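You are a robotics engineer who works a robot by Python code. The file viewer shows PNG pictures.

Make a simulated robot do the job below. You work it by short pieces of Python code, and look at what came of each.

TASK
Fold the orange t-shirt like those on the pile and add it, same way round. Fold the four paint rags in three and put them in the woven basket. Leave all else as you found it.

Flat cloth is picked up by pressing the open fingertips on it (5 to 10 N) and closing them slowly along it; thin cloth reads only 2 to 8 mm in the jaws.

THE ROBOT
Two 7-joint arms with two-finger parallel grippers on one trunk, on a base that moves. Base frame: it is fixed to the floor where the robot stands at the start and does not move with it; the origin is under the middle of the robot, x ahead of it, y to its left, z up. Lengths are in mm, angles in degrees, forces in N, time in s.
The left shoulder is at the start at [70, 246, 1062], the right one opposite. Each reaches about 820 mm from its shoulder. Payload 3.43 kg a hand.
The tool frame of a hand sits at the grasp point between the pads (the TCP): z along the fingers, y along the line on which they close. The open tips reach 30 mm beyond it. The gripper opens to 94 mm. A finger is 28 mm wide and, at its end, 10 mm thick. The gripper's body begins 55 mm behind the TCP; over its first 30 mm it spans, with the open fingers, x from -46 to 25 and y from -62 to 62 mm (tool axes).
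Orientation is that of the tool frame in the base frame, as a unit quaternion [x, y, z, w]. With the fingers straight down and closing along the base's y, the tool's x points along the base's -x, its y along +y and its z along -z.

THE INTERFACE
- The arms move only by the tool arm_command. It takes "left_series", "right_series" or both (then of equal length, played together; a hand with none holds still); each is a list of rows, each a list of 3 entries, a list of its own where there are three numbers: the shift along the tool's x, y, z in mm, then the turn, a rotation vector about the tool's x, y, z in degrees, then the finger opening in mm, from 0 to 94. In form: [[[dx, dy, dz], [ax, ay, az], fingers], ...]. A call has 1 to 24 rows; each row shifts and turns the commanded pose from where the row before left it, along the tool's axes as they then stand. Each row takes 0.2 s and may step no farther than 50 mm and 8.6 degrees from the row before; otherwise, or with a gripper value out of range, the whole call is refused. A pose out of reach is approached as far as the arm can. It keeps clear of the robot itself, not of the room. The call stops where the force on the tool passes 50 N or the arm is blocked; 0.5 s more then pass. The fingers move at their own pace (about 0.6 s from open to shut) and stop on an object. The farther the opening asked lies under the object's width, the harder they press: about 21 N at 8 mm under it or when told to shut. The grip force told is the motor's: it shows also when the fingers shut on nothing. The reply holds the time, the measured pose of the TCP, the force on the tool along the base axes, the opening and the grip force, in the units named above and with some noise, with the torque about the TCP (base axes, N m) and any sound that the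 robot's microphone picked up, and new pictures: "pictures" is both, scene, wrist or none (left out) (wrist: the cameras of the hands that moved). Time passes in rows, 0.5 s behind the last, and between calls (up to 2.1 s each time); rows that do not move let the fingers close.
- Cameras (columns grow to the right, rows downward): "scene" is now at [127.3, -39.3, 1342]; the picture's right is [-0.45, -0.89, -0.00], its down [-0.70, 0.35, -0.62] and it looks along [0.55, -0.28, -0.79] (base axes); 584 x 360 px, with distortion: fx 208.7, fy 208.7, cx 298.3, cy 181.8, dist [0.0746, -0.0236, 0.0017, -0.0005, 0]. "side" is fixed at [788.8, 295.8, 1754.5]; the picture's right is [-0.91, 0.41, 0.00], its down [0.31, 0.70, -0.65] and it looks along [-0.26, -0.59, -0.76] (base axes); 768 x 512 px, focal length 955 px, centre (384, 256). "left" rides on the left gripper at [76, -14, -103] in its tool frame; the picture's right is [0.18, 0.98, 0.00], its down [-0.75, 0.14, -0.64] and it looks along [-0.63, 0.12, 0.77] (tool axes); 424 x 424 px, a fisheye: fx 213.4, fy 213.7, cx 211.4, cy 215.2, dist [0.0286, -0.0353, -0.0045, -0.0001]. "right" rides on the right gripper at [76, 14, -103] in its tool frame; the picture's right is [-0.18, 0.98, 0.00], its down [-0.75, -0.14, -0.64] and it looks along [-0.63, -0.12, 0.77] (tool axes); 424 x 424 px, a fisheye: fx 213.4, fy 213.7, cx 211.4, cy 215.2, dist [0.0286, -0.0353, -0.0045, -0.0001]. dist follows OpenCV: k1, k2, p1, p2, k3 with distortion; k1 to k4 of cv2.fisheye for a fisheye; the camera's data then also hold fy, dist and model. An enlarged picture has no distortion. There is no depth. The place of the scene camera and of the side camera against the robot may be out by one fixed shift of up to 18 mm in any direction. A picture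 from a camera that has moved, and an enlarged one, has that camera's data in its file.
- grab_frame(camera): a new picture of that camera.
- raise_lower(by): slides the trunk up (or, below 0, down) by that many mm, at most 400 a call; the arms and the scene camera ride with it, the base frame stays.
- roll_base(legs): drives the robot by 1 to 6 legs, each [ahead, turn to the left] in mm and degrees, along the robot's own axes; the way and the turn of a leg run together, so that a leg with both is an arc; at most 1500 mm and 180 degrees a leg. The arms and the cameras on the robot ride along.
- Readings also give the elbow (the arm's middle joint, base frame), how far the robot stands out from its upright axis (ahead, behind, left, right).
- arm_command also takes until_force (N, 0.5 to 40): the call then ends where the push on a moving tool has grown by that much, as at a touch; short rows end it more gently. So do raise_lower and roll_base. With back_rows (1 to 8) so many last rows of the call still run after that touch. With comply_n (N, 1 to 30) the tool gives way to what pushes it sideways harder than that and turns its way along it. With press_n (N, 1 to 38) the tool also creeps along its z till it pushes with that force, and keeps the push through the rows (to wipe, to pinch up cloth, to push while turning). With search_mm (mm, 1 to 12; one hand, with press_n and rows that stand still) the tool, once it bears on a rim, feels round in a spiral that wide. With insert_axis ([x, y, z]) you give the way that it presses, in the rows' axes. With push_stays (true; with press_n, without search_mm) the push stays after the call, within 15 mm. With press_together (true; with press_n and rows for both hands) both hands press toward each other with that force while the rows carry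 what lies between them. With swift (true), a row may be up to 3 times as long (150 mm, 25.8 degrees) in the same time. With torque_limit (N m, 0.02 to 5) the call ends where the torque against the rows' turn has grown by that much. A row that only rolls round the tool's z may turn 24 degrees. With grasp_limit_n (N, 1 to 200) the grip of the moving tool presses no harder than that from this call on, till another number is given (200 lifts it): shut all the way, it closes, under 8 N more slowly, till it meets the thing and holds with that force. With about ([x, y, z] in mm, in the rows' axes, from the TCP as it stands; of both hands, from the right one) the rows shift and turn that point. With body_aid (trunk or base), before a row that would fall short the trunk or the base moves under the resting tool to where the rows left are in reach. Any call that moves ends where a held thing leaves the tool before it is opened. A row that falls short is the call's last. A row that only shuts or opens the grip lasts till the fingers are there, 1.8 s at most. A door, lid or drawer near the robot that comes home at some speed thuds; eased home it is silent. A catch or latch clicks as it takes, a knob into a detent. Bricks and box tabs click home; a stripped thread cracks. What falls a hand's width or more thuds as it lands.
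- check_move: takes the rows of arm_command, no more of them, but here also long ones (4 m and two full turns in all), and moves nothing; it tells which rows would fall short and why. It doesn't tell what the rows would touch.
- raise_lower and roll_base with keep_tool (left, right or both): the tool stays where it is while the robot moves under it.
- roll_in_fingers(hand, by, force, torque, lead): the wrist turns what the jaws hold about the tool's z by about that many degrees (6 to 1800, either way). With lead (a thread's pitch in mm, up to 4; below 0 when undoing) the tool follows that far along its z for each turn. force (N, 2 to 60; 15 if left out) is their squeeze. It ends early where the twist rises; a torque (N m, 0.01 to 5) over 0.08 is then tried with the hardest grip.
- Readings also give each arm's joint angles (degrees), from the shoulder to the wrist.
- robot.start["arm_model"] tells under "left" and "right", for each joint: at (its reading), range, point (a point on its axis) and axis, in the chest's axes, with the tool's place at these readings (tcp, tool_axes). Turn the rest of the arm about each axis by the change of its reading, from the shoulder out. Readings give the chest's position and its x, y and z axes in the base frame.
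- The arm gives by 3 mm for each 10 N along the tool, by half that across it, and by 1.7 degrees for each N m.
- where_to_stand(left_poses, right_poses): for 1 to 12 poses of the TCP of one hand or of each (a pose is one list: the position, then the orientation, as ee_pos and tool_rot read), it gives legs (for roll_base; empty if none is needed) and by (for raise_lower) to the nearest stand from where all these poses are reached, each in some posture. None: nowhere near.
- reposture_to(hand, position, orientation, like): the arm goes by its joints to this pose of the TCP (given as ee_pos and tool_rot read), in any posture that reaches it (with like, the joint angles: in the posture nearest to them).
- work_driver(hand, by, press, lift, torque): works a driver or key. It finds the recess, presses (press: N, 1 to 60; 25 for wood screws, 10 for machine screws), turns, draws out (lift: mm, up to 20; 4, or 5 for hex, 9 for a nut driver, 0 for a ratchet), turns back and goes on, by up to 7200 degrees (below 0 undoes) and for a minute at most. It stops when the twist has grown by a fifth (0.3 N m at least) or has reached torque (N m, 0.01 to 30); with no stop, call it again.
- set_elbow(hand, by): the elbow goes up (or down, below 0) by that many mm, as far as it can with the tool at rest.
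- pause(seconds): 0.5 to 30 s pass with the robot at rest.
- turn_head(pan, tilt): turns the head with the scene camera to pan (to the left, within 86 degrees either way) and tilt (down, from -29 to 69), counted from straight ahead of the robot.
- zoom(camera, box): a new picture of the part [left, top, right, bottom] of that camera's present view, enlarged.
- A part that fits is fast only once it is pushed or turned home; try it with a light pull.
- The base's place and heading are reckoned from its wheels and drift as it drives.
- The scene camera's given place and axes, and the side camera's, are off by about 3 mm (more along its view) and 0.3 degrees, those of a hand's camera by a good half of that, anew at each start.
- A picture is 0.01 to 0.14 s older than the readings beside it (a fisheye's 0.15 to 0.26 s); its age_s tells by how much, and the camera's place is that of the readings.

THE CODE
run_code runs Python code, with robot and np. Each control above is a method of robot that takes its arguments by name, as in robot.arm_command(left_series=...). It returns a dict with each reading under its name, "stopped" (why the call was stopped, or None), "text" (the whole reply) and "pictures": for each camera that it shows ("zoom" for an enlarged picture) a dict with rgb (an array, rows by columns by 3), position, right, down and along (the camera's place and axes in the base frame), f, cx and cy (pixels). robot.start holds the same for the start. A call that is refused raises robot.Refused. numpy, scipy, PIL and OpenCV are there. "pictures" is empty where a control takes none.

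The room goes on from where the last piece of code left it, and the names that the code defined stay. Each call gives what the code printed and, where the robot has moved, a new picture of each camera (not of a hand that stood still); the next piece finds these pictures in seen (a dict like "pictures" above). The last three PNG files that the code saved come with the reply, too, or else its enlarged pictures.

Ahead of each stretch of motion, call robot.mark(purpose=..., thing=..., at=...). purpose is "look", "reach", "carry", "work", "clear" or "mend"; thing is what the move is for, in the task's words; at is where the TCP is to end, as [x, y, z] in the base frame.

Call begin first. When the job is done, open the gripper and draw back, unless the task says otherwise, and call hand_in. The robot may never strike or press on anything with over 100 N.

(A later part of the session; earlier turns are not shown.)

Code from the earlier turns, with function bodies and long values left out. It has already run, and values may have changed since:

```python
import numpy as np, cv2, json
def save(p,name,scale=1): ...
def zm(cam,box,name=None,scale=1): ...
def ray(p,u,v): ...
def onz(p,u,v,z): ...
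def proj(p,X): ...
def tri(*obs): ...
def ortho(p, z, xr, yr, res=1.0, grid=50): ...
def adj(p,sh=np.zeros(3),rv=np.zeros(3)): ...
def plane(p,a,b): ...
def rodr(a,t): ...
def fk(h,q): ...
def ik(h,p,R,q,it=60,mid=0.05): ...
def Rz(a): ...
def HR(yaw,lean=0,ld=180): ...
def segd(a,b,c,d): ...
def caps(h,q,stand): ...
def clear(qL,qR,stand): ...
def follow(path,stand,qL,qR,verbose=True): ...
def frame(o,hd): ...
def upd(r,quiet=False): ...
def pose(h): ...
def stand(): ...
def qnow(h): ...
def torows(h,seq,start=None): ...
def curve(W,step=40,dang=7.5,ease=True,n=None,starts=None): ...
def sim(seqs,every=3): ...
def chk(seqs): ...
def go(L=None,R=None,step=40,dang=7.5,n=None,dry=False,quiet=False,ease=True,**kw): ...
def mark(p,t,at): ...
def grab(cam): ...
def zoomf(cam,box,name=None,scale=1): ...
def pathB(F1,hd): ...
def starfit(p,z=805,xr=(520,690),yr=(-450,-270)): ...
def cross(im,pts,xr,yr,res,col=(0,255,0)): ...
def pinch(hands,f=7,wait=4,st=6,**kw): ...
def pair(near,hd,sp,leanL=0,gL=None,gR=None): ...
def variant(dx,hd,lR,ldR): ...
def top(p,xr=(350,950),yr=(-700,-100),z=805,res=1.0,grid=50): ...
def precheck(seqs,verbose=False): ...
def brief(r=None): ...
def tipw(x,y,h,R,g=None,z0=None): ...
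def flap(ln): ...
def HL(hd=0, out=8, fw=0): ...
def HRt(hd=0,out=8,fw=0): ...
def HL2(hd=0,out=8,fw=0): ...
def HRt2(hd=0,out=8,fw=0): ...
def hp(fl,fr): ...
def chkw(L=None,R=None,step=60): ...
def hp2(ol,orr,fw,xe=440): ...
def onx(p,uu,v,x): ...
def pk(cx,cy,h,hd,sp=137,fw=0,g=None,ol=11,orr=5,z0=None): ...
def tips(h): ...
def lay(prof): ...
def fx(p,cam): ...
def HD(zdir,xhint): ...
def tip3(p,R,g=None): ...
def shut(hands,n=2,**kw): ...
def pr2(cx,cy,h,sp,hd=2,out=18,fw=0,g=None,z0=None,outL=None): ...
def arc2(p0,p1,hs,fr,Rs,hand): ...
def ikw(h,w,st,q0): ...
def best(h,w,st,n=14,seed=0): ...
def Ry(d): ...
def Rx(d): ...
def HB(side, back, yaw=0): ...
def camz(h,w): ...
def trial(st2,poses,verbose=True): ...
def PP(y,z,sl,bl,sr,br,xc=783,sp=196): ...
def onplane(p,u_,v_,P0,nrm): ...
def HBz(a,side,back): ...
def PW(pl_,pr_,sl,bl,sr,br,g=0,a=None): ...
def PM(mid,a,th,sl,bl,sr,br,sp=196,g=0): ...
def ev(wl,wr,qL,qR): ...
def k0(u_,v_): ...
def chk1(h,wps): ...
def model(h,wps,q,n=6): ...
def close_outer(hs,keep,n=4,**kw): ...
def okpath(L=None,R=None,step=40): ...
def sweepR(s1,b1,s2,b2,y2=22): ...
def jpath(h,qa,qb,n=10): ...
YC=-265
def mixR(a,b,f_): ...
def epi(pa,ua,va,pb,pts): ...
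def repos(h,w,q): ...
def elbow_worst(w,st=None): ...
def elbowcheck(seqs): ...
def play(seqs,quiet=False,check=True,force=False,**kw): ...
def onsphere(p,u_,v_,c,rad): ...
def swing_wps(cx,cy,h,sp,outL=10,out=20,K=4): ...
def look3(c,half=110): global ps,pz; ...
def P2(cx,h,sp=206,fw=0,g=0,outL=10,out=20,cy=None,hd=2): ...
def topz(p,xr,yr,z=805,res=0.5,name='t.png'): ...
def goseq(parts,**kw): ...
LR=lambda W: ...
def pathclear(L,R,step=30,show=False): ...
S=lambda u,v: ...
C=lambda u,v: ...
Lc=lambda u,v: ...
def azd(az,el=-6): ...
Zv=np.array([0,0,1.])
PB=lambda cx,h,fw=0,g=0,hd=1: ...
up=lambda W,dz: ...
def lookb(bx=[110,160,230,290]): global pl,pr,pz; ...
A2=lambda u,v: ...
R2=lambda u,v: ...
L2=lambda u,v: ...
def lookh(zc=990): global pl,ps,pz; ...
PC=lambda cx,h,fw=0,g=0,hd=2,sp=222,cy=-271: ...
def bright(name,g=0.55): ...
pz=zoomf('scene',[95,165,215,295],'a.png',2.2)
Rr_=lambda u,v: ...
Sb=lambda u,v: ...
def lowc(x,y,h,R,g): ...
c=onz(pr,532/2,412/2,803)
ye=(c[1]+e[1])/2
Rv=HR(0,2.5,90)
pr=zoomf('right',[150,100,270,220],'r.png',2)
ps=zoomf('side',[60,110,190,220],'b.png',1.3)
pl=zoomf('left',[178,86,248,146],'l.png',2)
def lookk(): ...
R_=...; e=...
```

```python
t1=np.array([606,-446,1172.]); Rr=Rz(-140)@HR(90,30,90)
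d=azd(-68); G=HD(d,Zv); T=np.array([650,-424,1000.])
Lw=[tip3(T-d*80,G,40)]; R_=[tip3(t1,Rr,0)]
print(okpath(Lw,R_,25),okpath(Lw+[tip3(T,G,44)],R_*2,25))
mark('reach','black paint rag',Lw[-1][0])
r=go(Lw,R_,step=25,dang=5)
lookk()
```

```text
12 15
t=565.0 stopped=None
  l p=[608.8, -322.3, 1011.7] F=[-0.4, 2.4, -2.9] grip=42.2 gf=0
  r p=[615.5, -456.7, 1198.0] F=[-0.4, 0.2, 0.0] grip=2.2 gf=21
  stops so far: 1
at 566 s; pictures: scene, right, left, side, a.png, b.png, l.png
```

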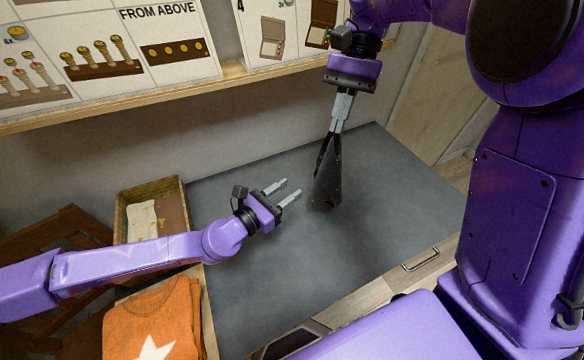

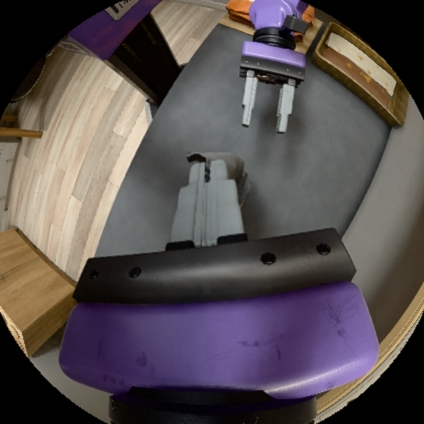

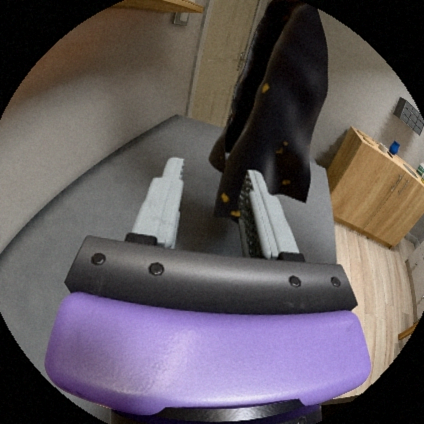

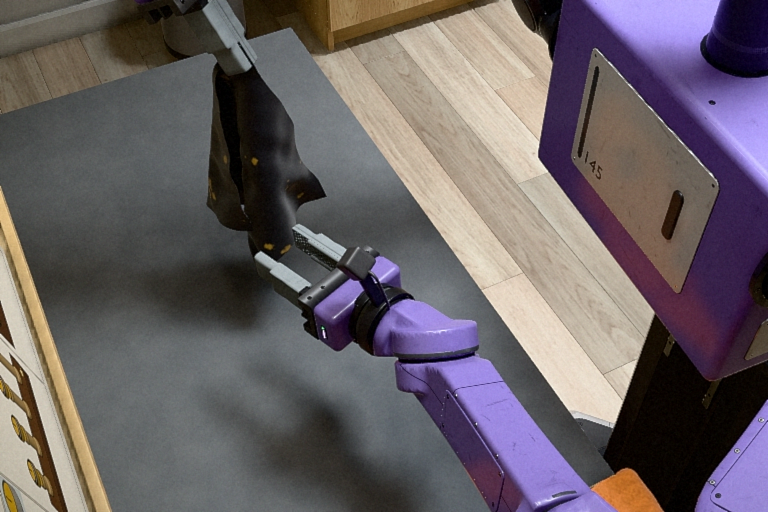

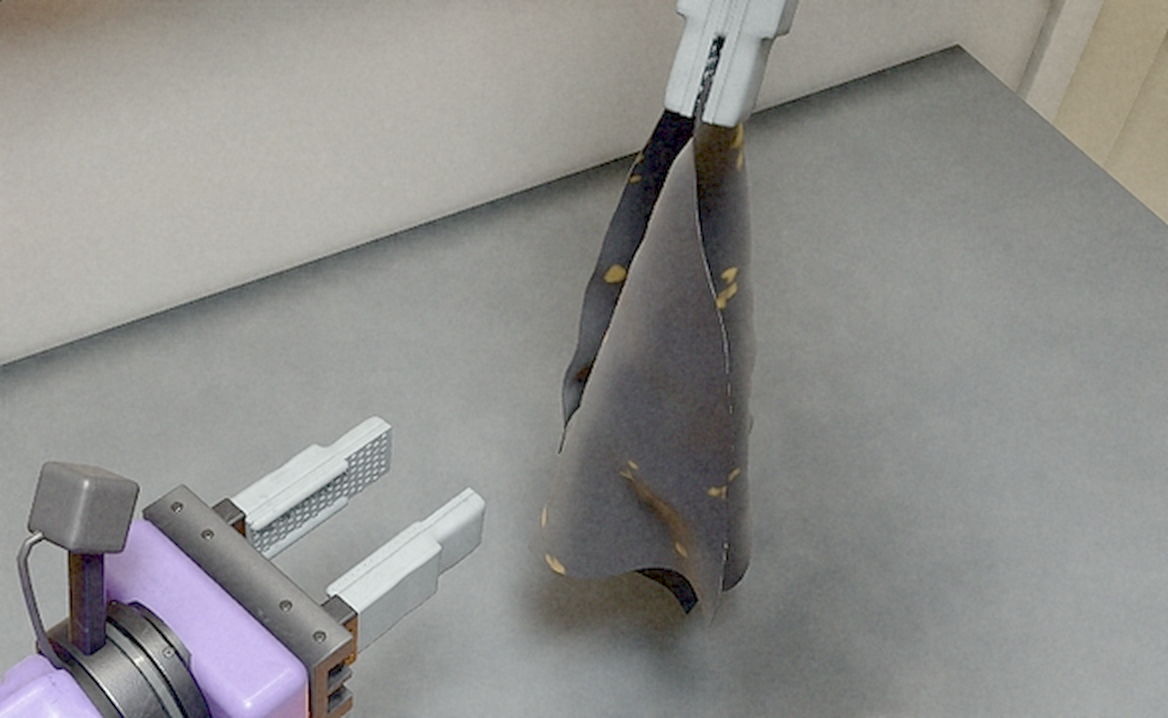

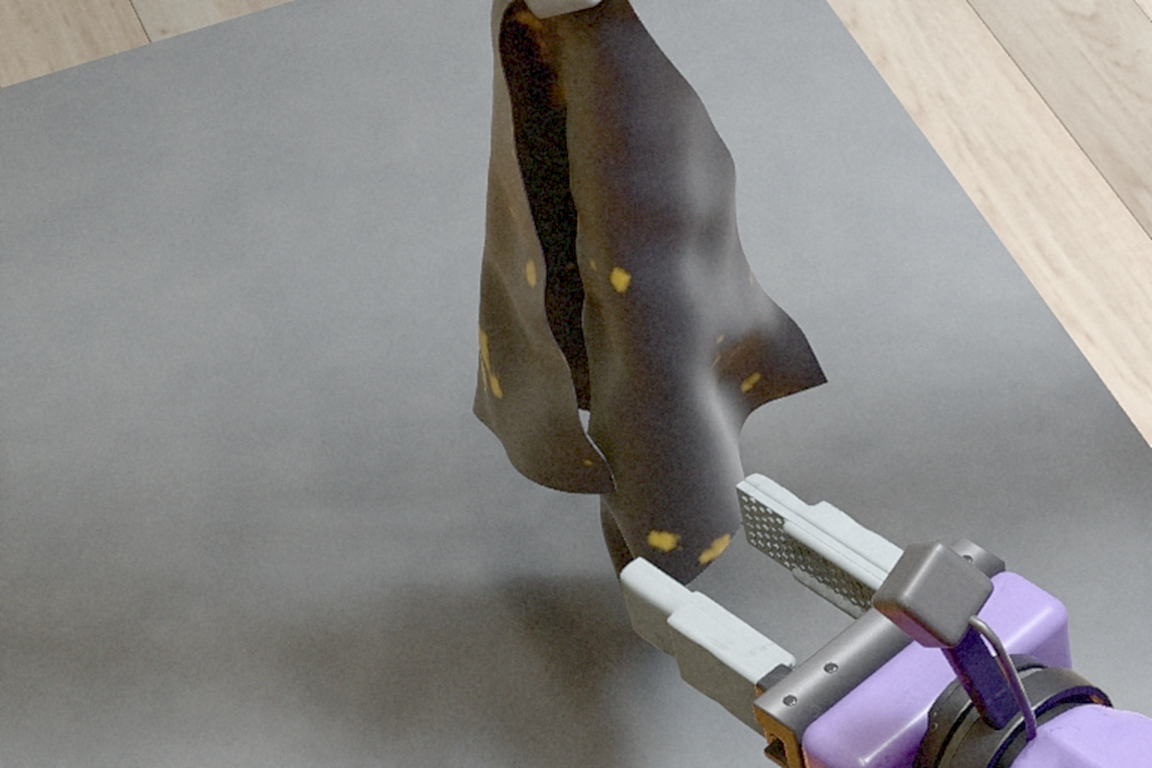

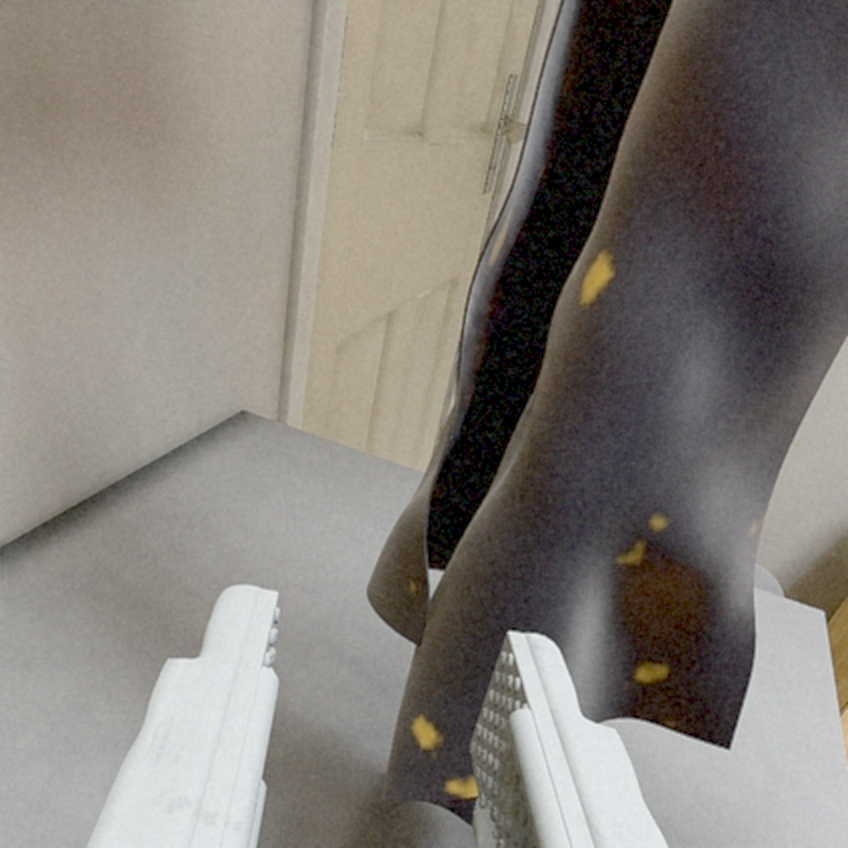

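```python
print('corner',tri(S(615,492),C(560,453)))
print('dot',tri(S(588,462),Lc(413,586)))
eL=[(x/2,y/2) for x,y in [(428,640),(428,590),(426,520),(445,440),(462,340),(490,235)]]
for uv in [(610,470),(585,430),(570,370),(545,310),(540,240)]: print('edge',uv,*epi(ps,uv[0]/1.5,uv[1]/1.5,pl,eL))
eB=[(x/2,y/2) for x,y in [(420,645),(385,622),(368,595),(390,535)]]
for uv in [(570,491),(530,480),(505,452)]: print('bottom',uv,*epi(ps,uv[0]/1.5,uv[1]/1.5,pl,eB))
print('fold spots',tri(S(662,540),C(544,516),Lc(425,733)),tri(S(714,549),C(555,565),Lc(460,787)),tri(S(620,279),Lc(597,277)))
eF=[(x/2,y/2) for x,y in [(387,800),(405,690),(440,580),(500,470),(545,360)]]
for uv in [(635,560),(612,500),(590,430),(585,330)]: print('foldedge',uv,*epi(ps,uv[0]/1.5,uv[1]/1.5,pl,eF))
print('Qcorner',tri(S(827,381),C(710,625),Lc(730,748)),tips('left'))
```

```text
corner (array([ 627.8, -416.7,  980.2]), [0.2, 0.2])
dot (array([ 634. , -428.9,  983.9]), [1.8, 1.8])
edge (610, 470) [ 628.3 -416.2  992.3] 0.0
edge (585, 430) [ 634.1 -419.6 1012.3] 0.0
edge (570, 370) [ 635.5 -421.3 1041.1] 0.1
edge (545, 310) [ 638.5 -431.5 1061.8] 0.1
edge (540, 240) [ 637.3 -450.8 1070.2] 6.7
bottom (570, 491) [ 636.7 -451.4  949.2] 0.0
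bottom (530, 480) [ 645.7 -478.8  931.5] 0.0
bottom (505, 452) [ 656.2 -459.7  970.9] 0.0
fold spots (array([ 615.1, -405.3,  954.7]), [3.6, 1.1, 3.3]) (array([ 597.6, -402.6,  942.8]), [4.4, 0.9, 3.5]) (array([ 612. , -428.7, 1068.4]), [0.1, 0.1])
foldedge (635, 560) [ 624.9 -413.6  944.4] 0.1
foldedge (612, 500) [ 627.6 -423.7  968.5] 0.1
foldedge (590, 430) [ 628.1 -439.5  990.1] 0.0
foldedge (585, 330) [ 622.2 -448.9 1029.8] 0.0
Qcorner (array([ 531.6, -441.3,  967. ]), [6.5, 2.1, 5.3]) [ 619.96804276 -349.9584674  1008.49313209]
at 566 s; pictures: none, as the robot has not moved
```

```python
lookk()
```

```text
at 566 s; pictures: a.png, b.png, l.png
```

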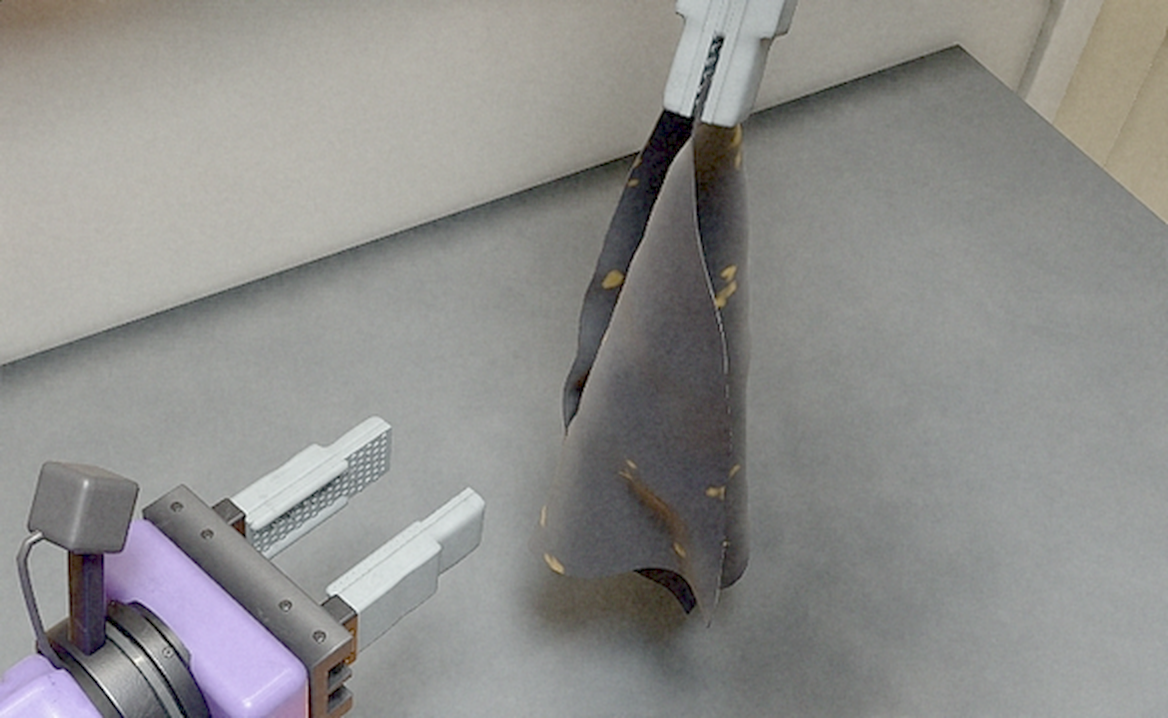

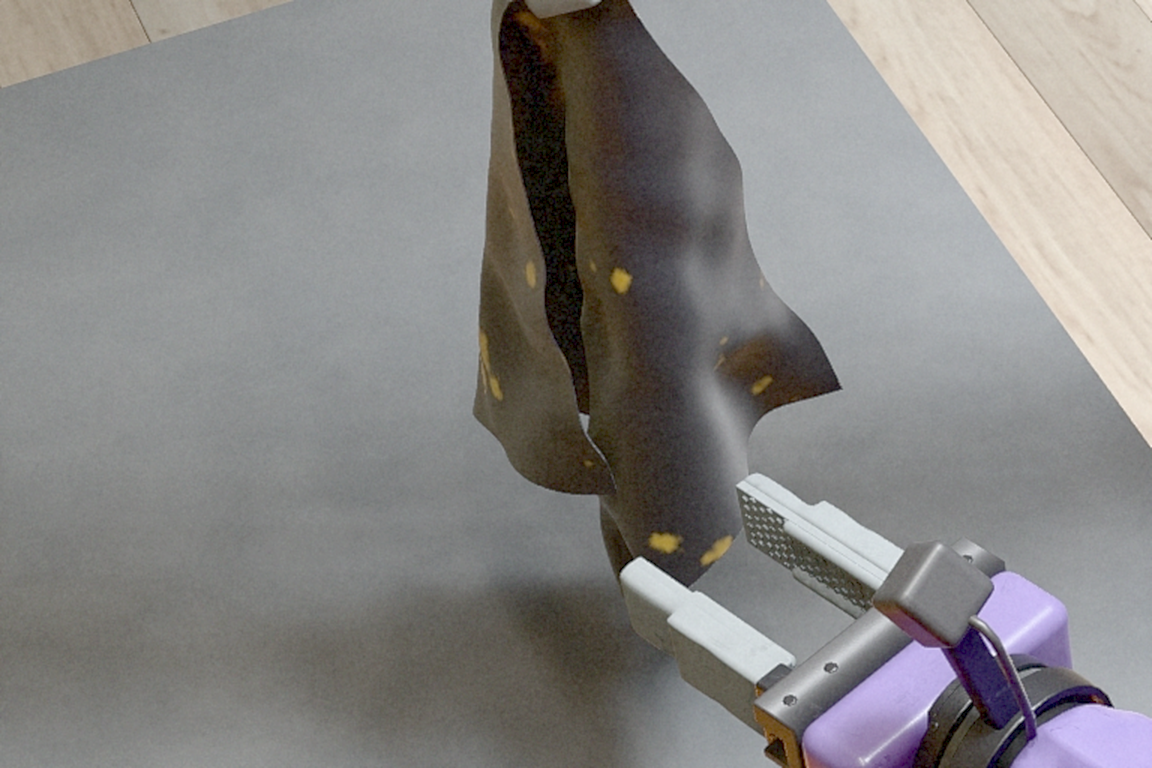

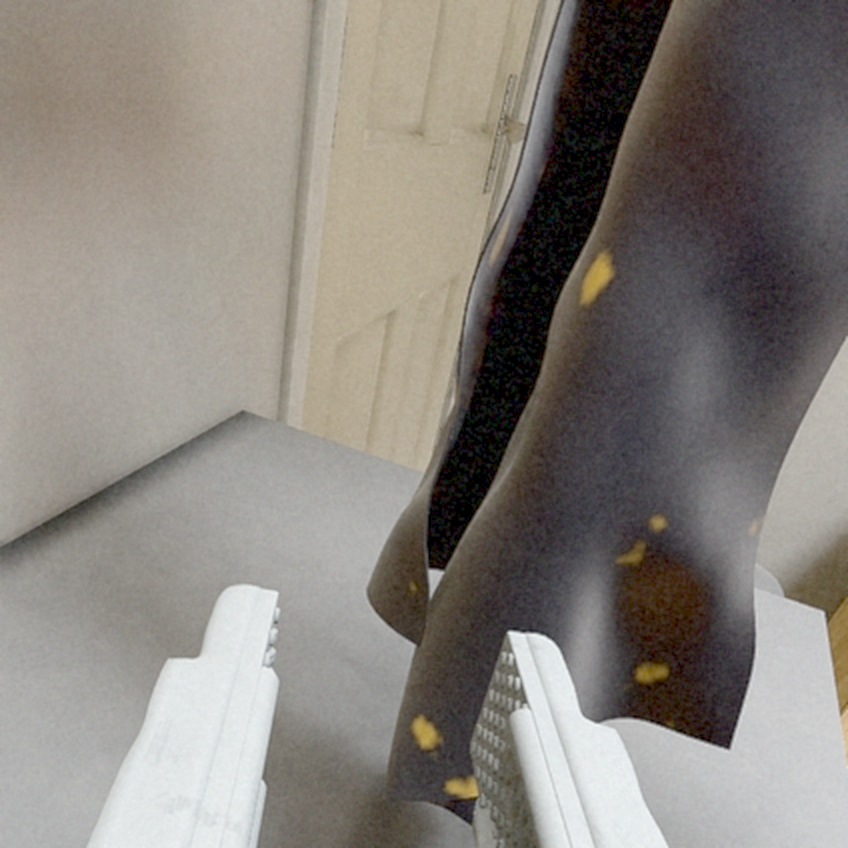

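```python
nv=np.array([np.cos(np.radians(22)),np.sin(np.radians(22)),0]); dv=np.array([np.cos(np.radians(-68)),np.sin(np.radians(-68)),0])
ND=lambda n,d_,z:nv*n+dv*d_+[0,0,z]
Lw=[tip3(ND(440,606,1028),G,30),tip3(ND(440,642,1025),G,30),tip3(ND(438,644,1010),G,30),tip3(ND(436,643,996),G,30)]
print(okpath(Lw,None,18))
mark('reach','black paint rag',Lw[-1][0])
r=go(Lw,None,step=18)
lookk()
```

```text
9
t=568.3 stopped=None
  l p=[634.3, -405.1, 1000.3] F=[0.0, 1.8, -2.9] grip=30.1 gf=0
  r p=[615.9, -456.9, 1197.7] F=[-0.8, 0.4, 0.2] grip=2.2 gf=22
  stops so far: 1
at 569 s; pictures: scene, left, side, a.png, b.png, l.png
```

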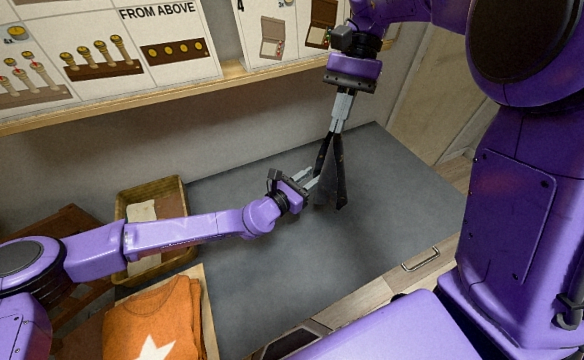

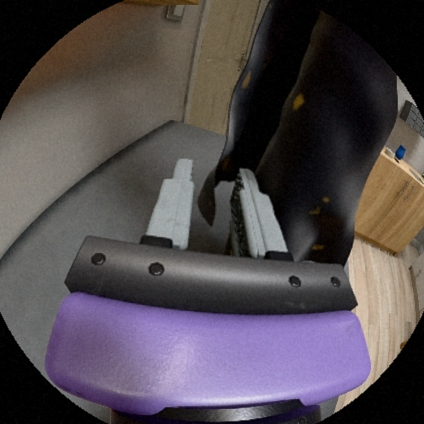

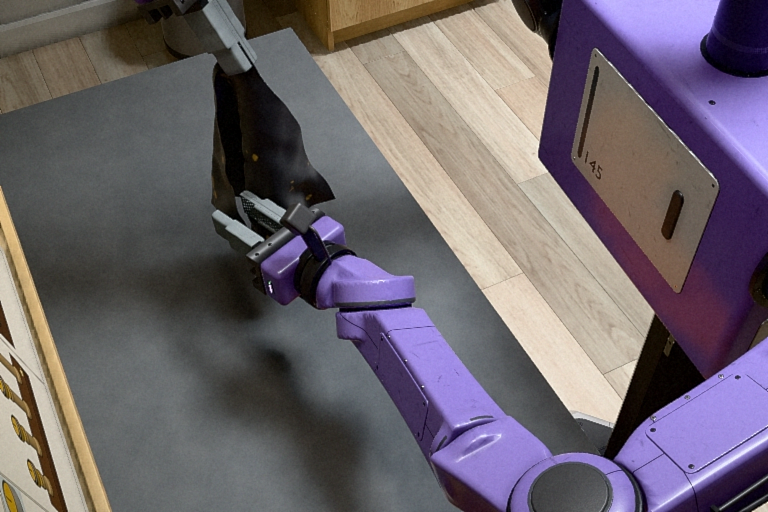

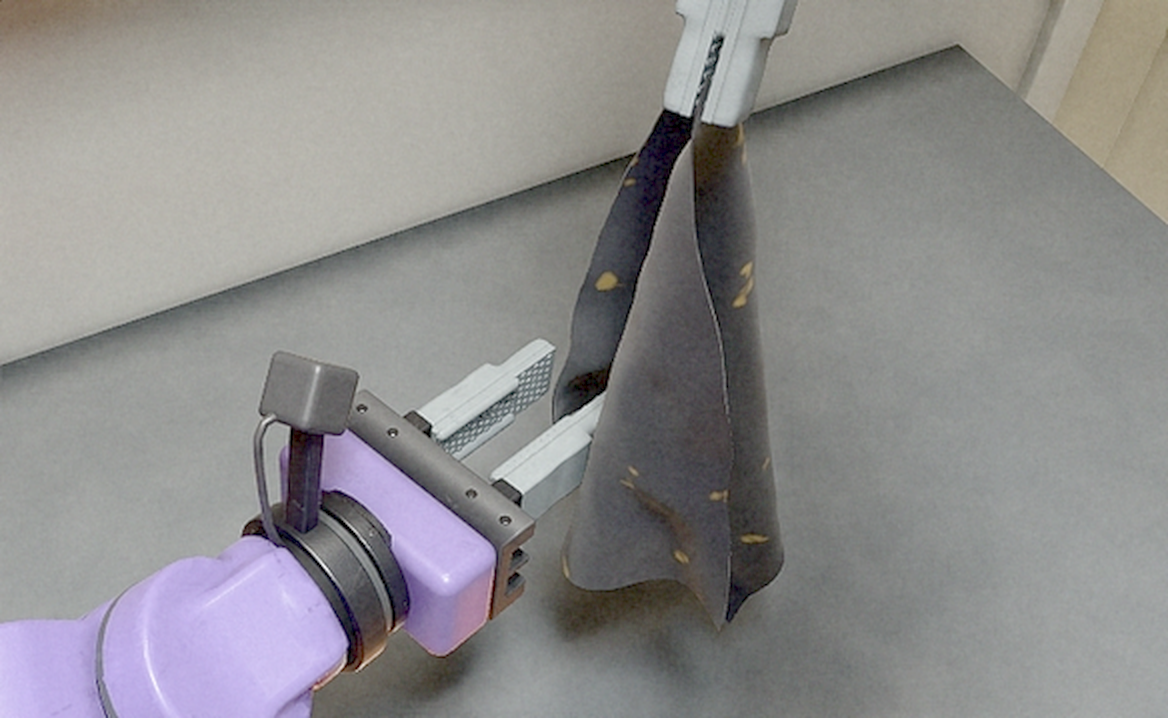

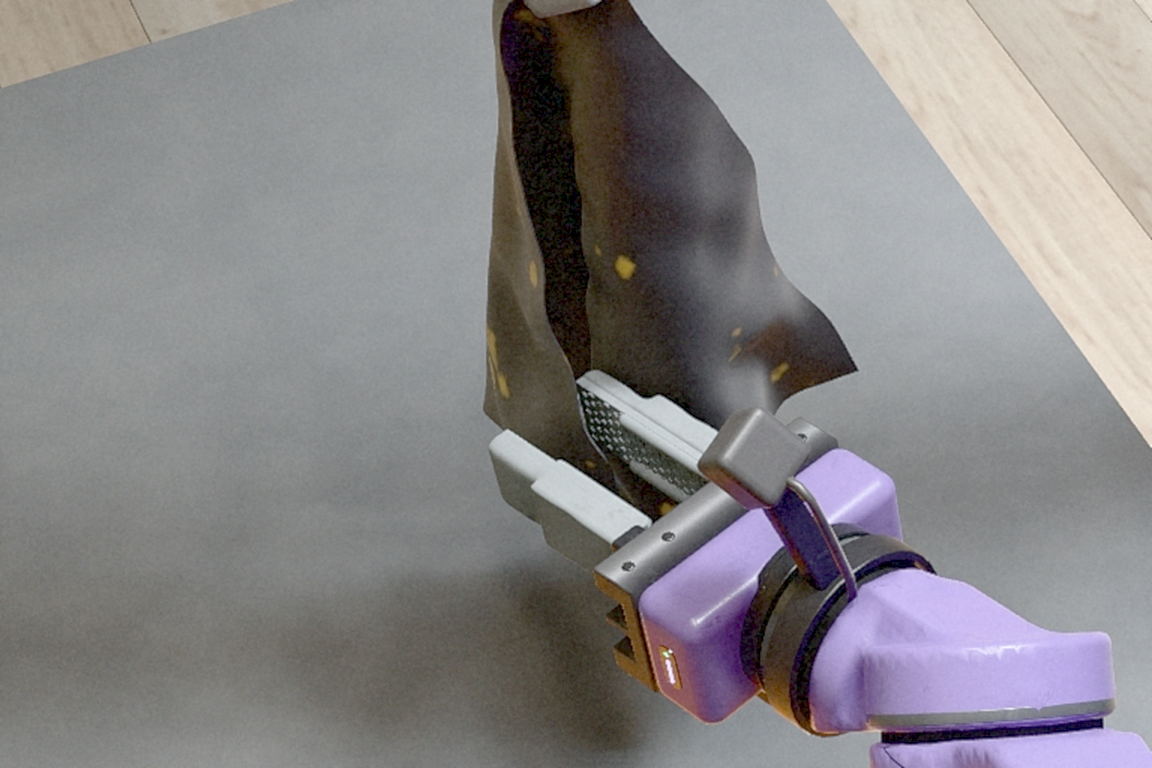

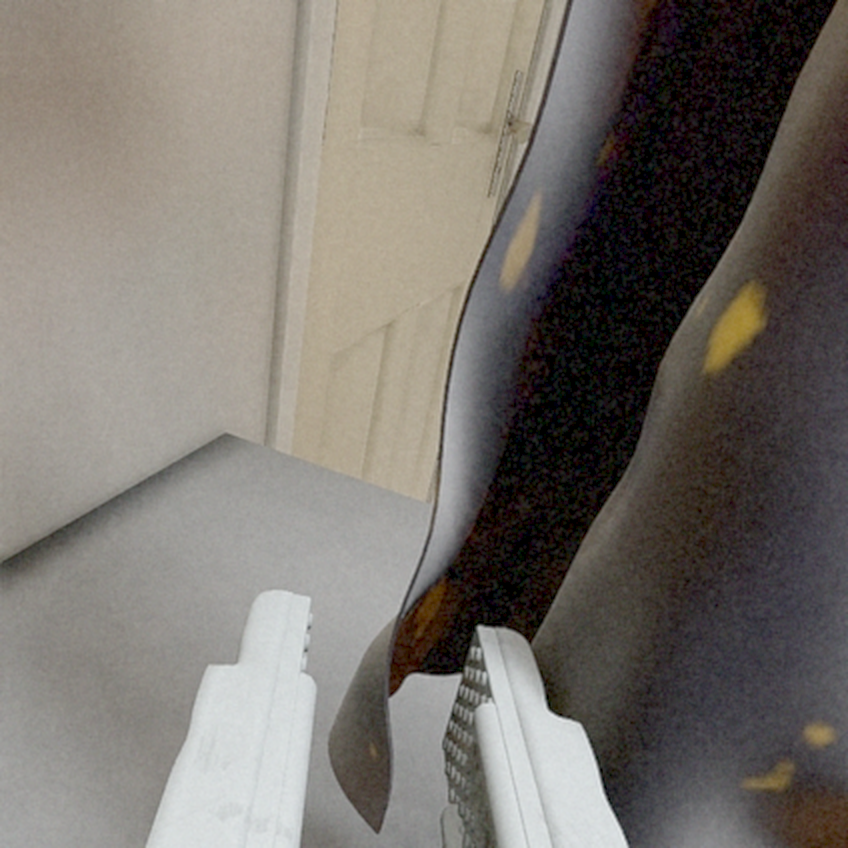

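```python
eL=[(x/2,y/2) for x,y in [(378,833),(391,770),(388,680),(398,615),(432,530),(443,420)]]
p_,R_l=pose('left'); tl=tips('left')
for uv in [(617,492),(608,466),(588,432),(576,383),(560,350)]:
    X,e=epi(ps,uv[0]/1.5,uv[1]/1.5,pl,eL); print(uv,X,e,'tool',(R_l.T@(X-tl)).round(1))
X,e=tri(S(589,464),Lc(373,750)); print('dot',X,e,(R_l.T@(X-tl)).round(1))
```

```text
(617, 492) [ 629.8 -403.9  993.8] 0.1 tool [ -6.7   3.7 -32.1]
(608, 466) [ 631.9 -402.1 1010.1] 0.1 tool [  9.4   1.1 -34.7]
(588, 432) [ 635.9 -406.9 1024.5] 0.0 tool [ 24.3  -0.9 -30.2]
(576, 383) [ 636.2 -411.6 1044.4] 0.0 tool [ 44.6   0.5 -27.8]
(560, 350) [ 638.7 -421.6 1050.1] 1.5 tool [ 51.3   2.  -18.2]
dot [ 635.7 -416.1  994.4] [3.1, 3.1] [ -4.8   2.9 -18.7]
at 569 s; pictures: none, as the robot has not moved
```

```python
lookk()
eS=[(x/1.5,y/1.5) for x,y in [(617,495),(608,466),(588,432),(576,383),(560,350),(545,310),(541,265)]]
for uv in [(553,420),(553,395),(560,368),(571,335),(582,285)]:
    X,e=epi(pz,uv[0]/2,uv[1]/2,ps,eS); X2,e2=epi(pz,uv[0]/2,uv[1]/2,pl,eL+[(470/2,290/2),(530/2,150/2)]); print(uv,X,e,(R_l.T@(X-tl)).round(1),'| left',X2,e2,(R_l.T@(X2-tl)).round(1))
print('finger tip check',tri(S(505,432),C(541,341),Lc(275,591)), (tl+R_l@[14,-20,0]).round(1))
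```

```text
(553, 420) [ 630.6 -413.4 1002.1] 0.1 [  2.4   6.6 -23.9] | left [ 634.7 -415.8  996.3] 0.0 [ -2.9   3.7 -19.6]
(553, 395) [ 633.9 -414.3 1014.7] 0.1 [ 15.2   3.8 -23.1] | left [ 637.7 -416.5 1009.7] 0.0 [ 10.6   1.1 -19.2]
(560, 368) [ 634.6 -417.  1030.1] 0.0 [ 30.8   4.1 -21.9] | left [ 638.3 -419.1 1025.3] 0.0 [ 26.3   1.5 -18.1]
(571, 335) [ 636.6 -422.  1046.2] 0.1 [ 47.3   4.1 -18.2] | left [ 639.7 -423.9 1042.1] 0.1 [ 43.6   1.9 -14.9]
(582, 285) [ 639.3 -426.4 1070.5] 0.1 [ 72.    3.2 -15.6] | left [ 641.1 -427.6 1068.4] 0.0 [ 70.1   1.9 -13.6]
finger tip check (array([ 662.1, -422.5, 1015.5]), [3.5, 0.7, 3.7]) [ 664.6 -426.5 1011.3]
at 569 s; pictures: a.png, b.png, l.png
```

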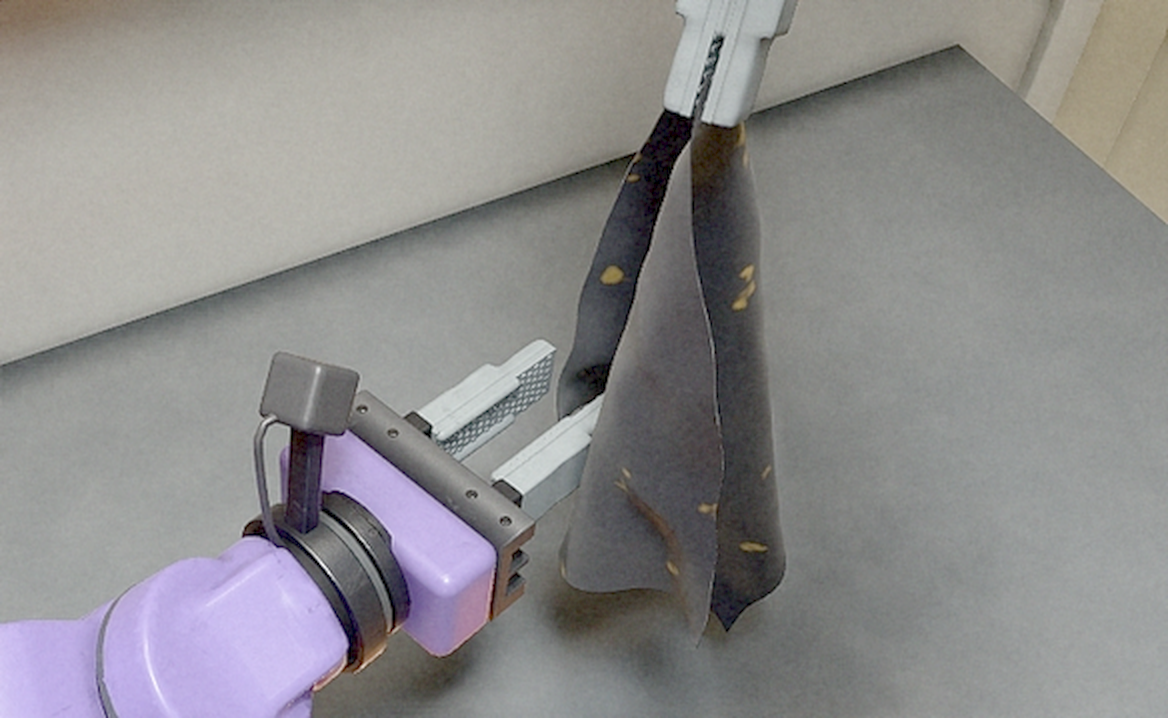

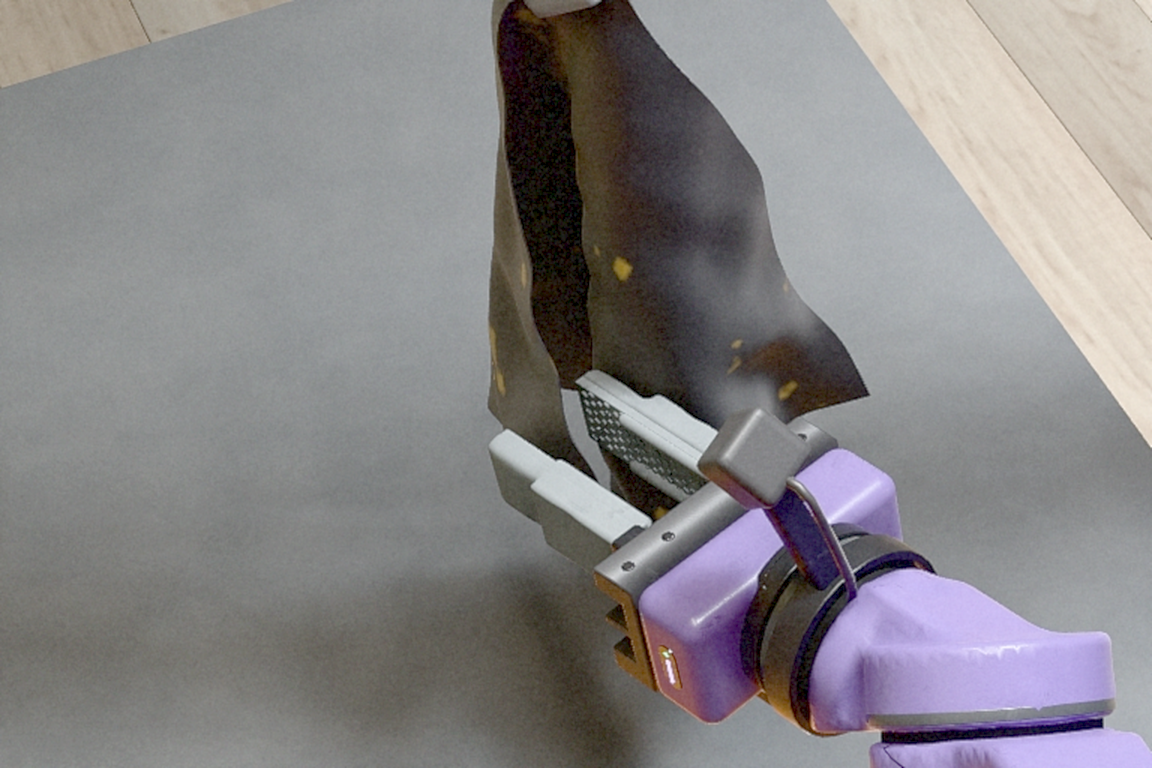

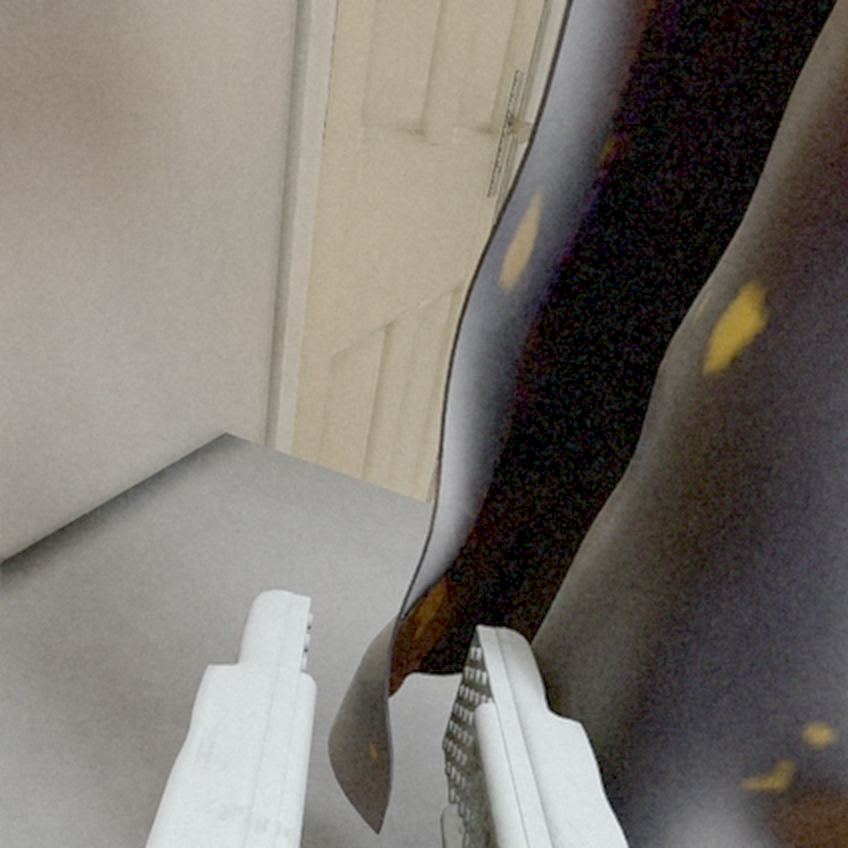

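```python
r=shut(['left'],1)
print(tips('left'),tips('right'),np.linalg.norm(tips('left')-tips('right')))
lookk()
L,R=swing_wps(745,YC,262,196,outL=6,out=8,K=6)
print(pathclear(L,R,35), elbowcheck(curve({'left':L,'right':R},35,7.5,True))[1])
```

```text
t=569.9 stopped=None
  l p=[634.4, -405.2, 1000.1] F=[0.1, 1.9, -2.6] grip=1.9 gf=21
  r p=[615.9, -456.9, 1197.7] F=[-0.8, 0.3, 0.2] grip=2.2 gf=21
  stops so far: 1
[ 645.66266818 -432.83197213  996.99735246] [ 606.2114492  -445.43376208 1171.72583262] 179.56961203921983
{'arms': np.int64(83), 'shelf': np.int64(25), 'wall': np.int64(133), 'span': (np.int64(178), np.int64(196)), 'err': array([0, 0]), 'ok': 21} [104, 116, 128, 139, 148, 156, 162, 166, 170, 171, 171, 170, 168, 164, 160, 154, 147, 139, 130, 123, 120]
at 572 s; pictures: scene, left, side, a.png, b.png, l.png
```

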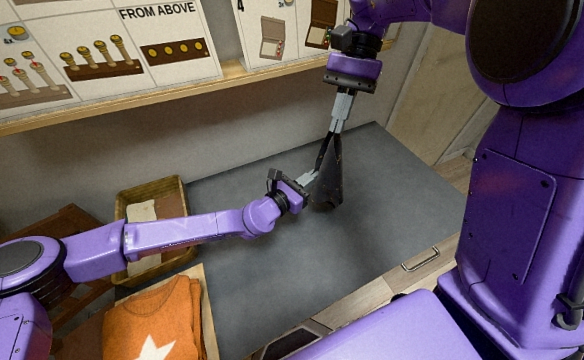

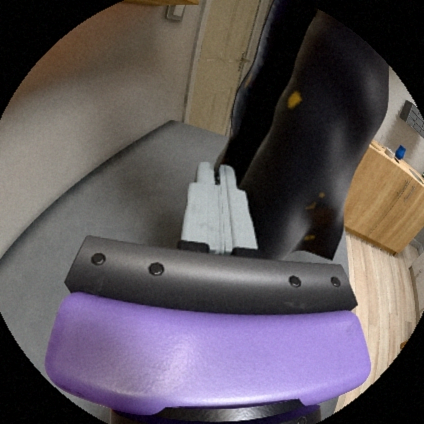

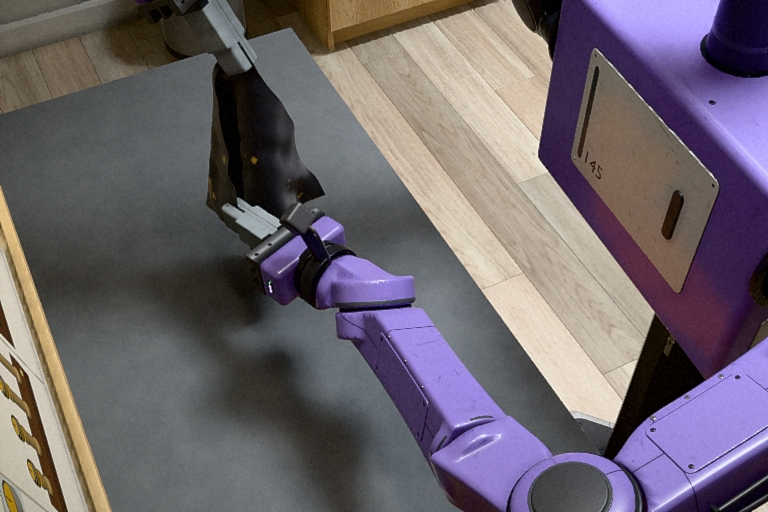

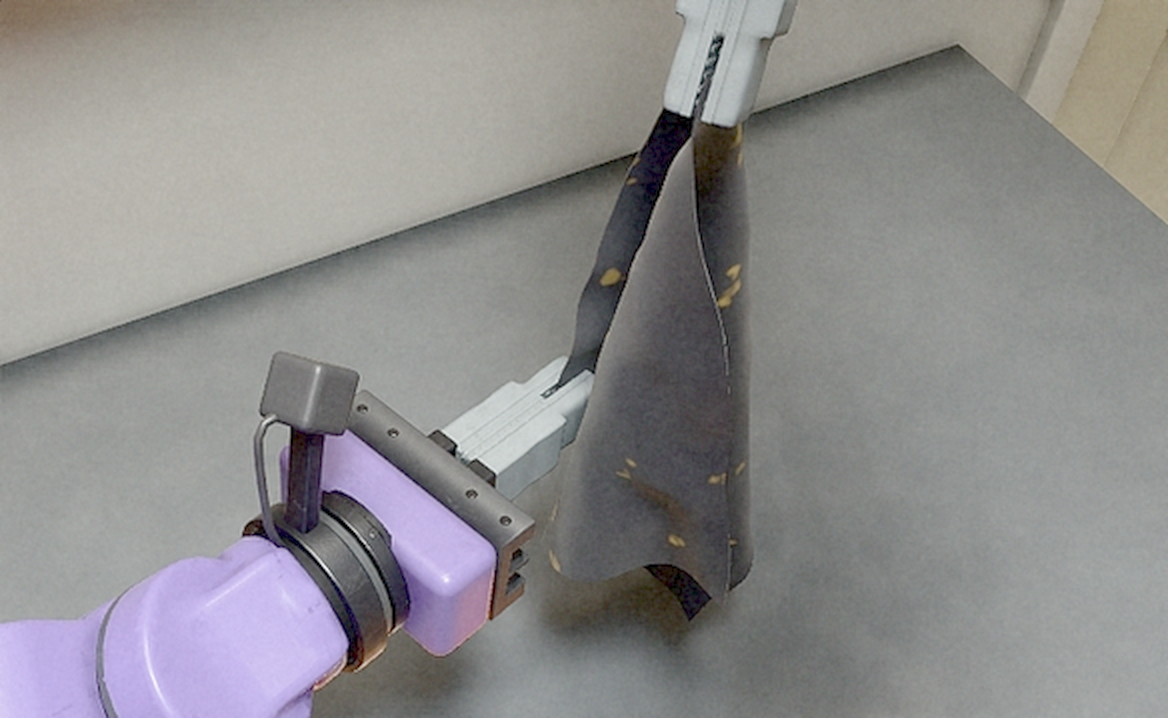

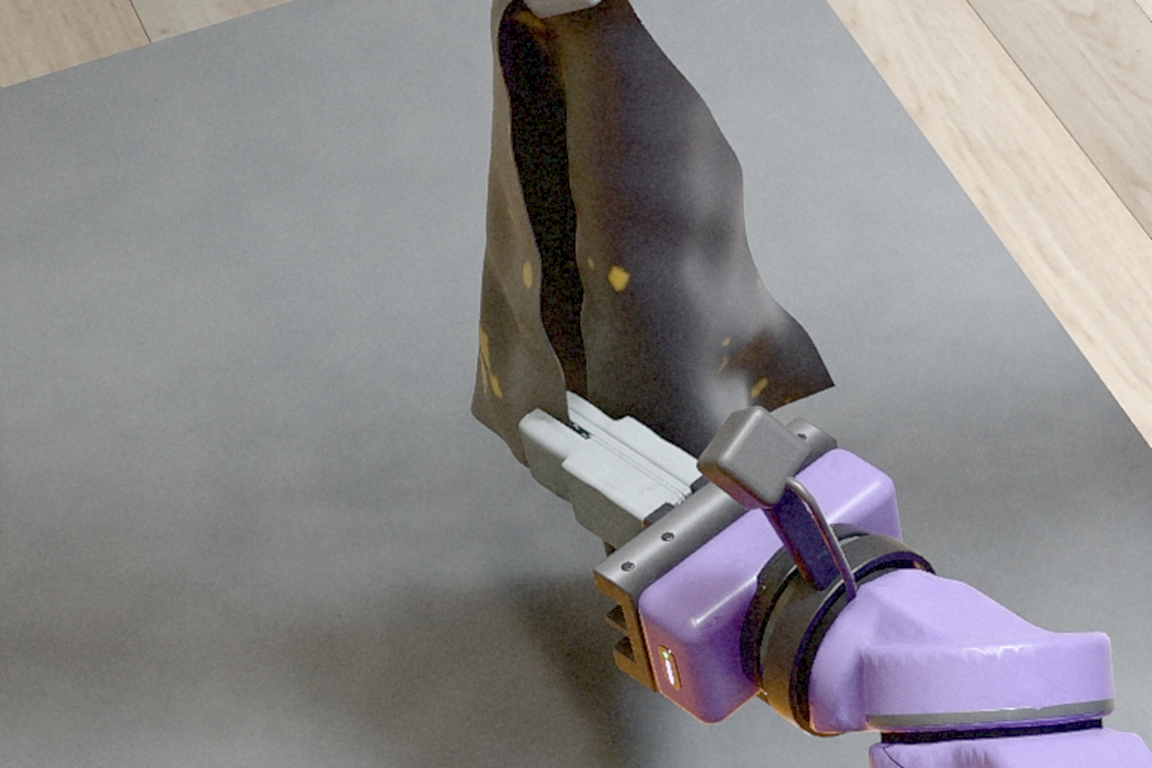

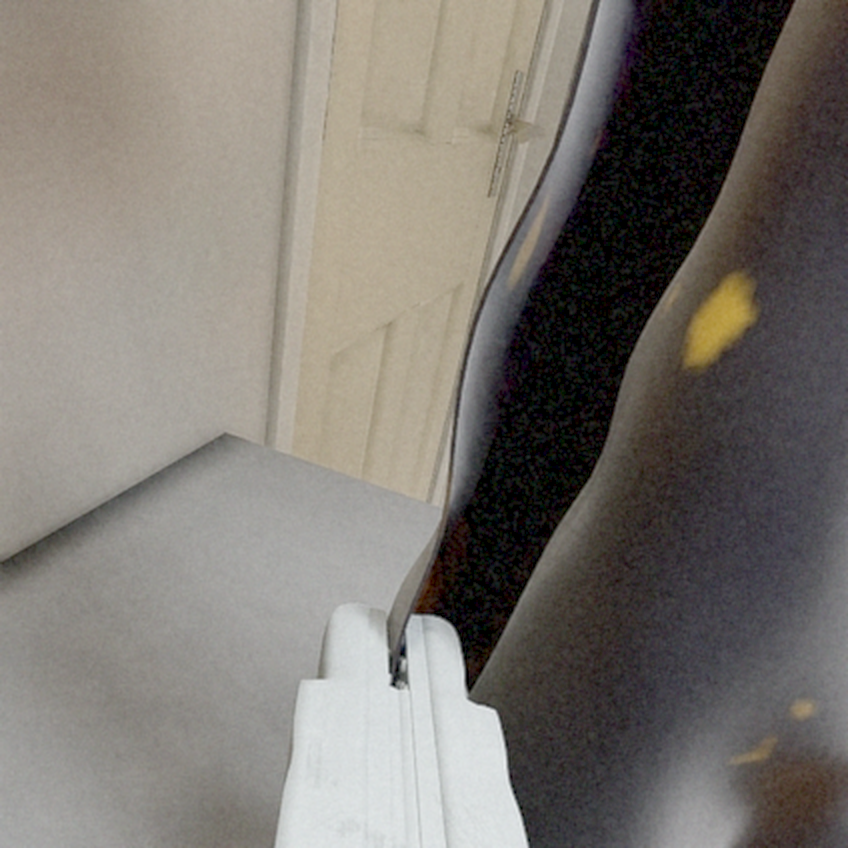

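```python
mark('work','black paint rag',R[-1][0])
r=go(L,R,step=35)
look3((745,YC,950),130); bright('a.png',0.55)
pl=zoomf('left',[150,0,310,190],'l.png',2); bright('l.png',0.55)
for nm,(u,v) in dict().items(): pass
```

```text
t=576.7 stopped=None
  l p=[741.6, -164.1, 1092.9] F=[-0.7, -0.4, -0.9] grip=1.9 gf=21
  r p=[748.5, -367.7, 1093.9] F=[-0.7, -0.5, 0.1] grip=2.2 gf=21
  stops so far: 1
at 578 s; pictures: scene, right, left, side, b.png, a.png, l.png
```

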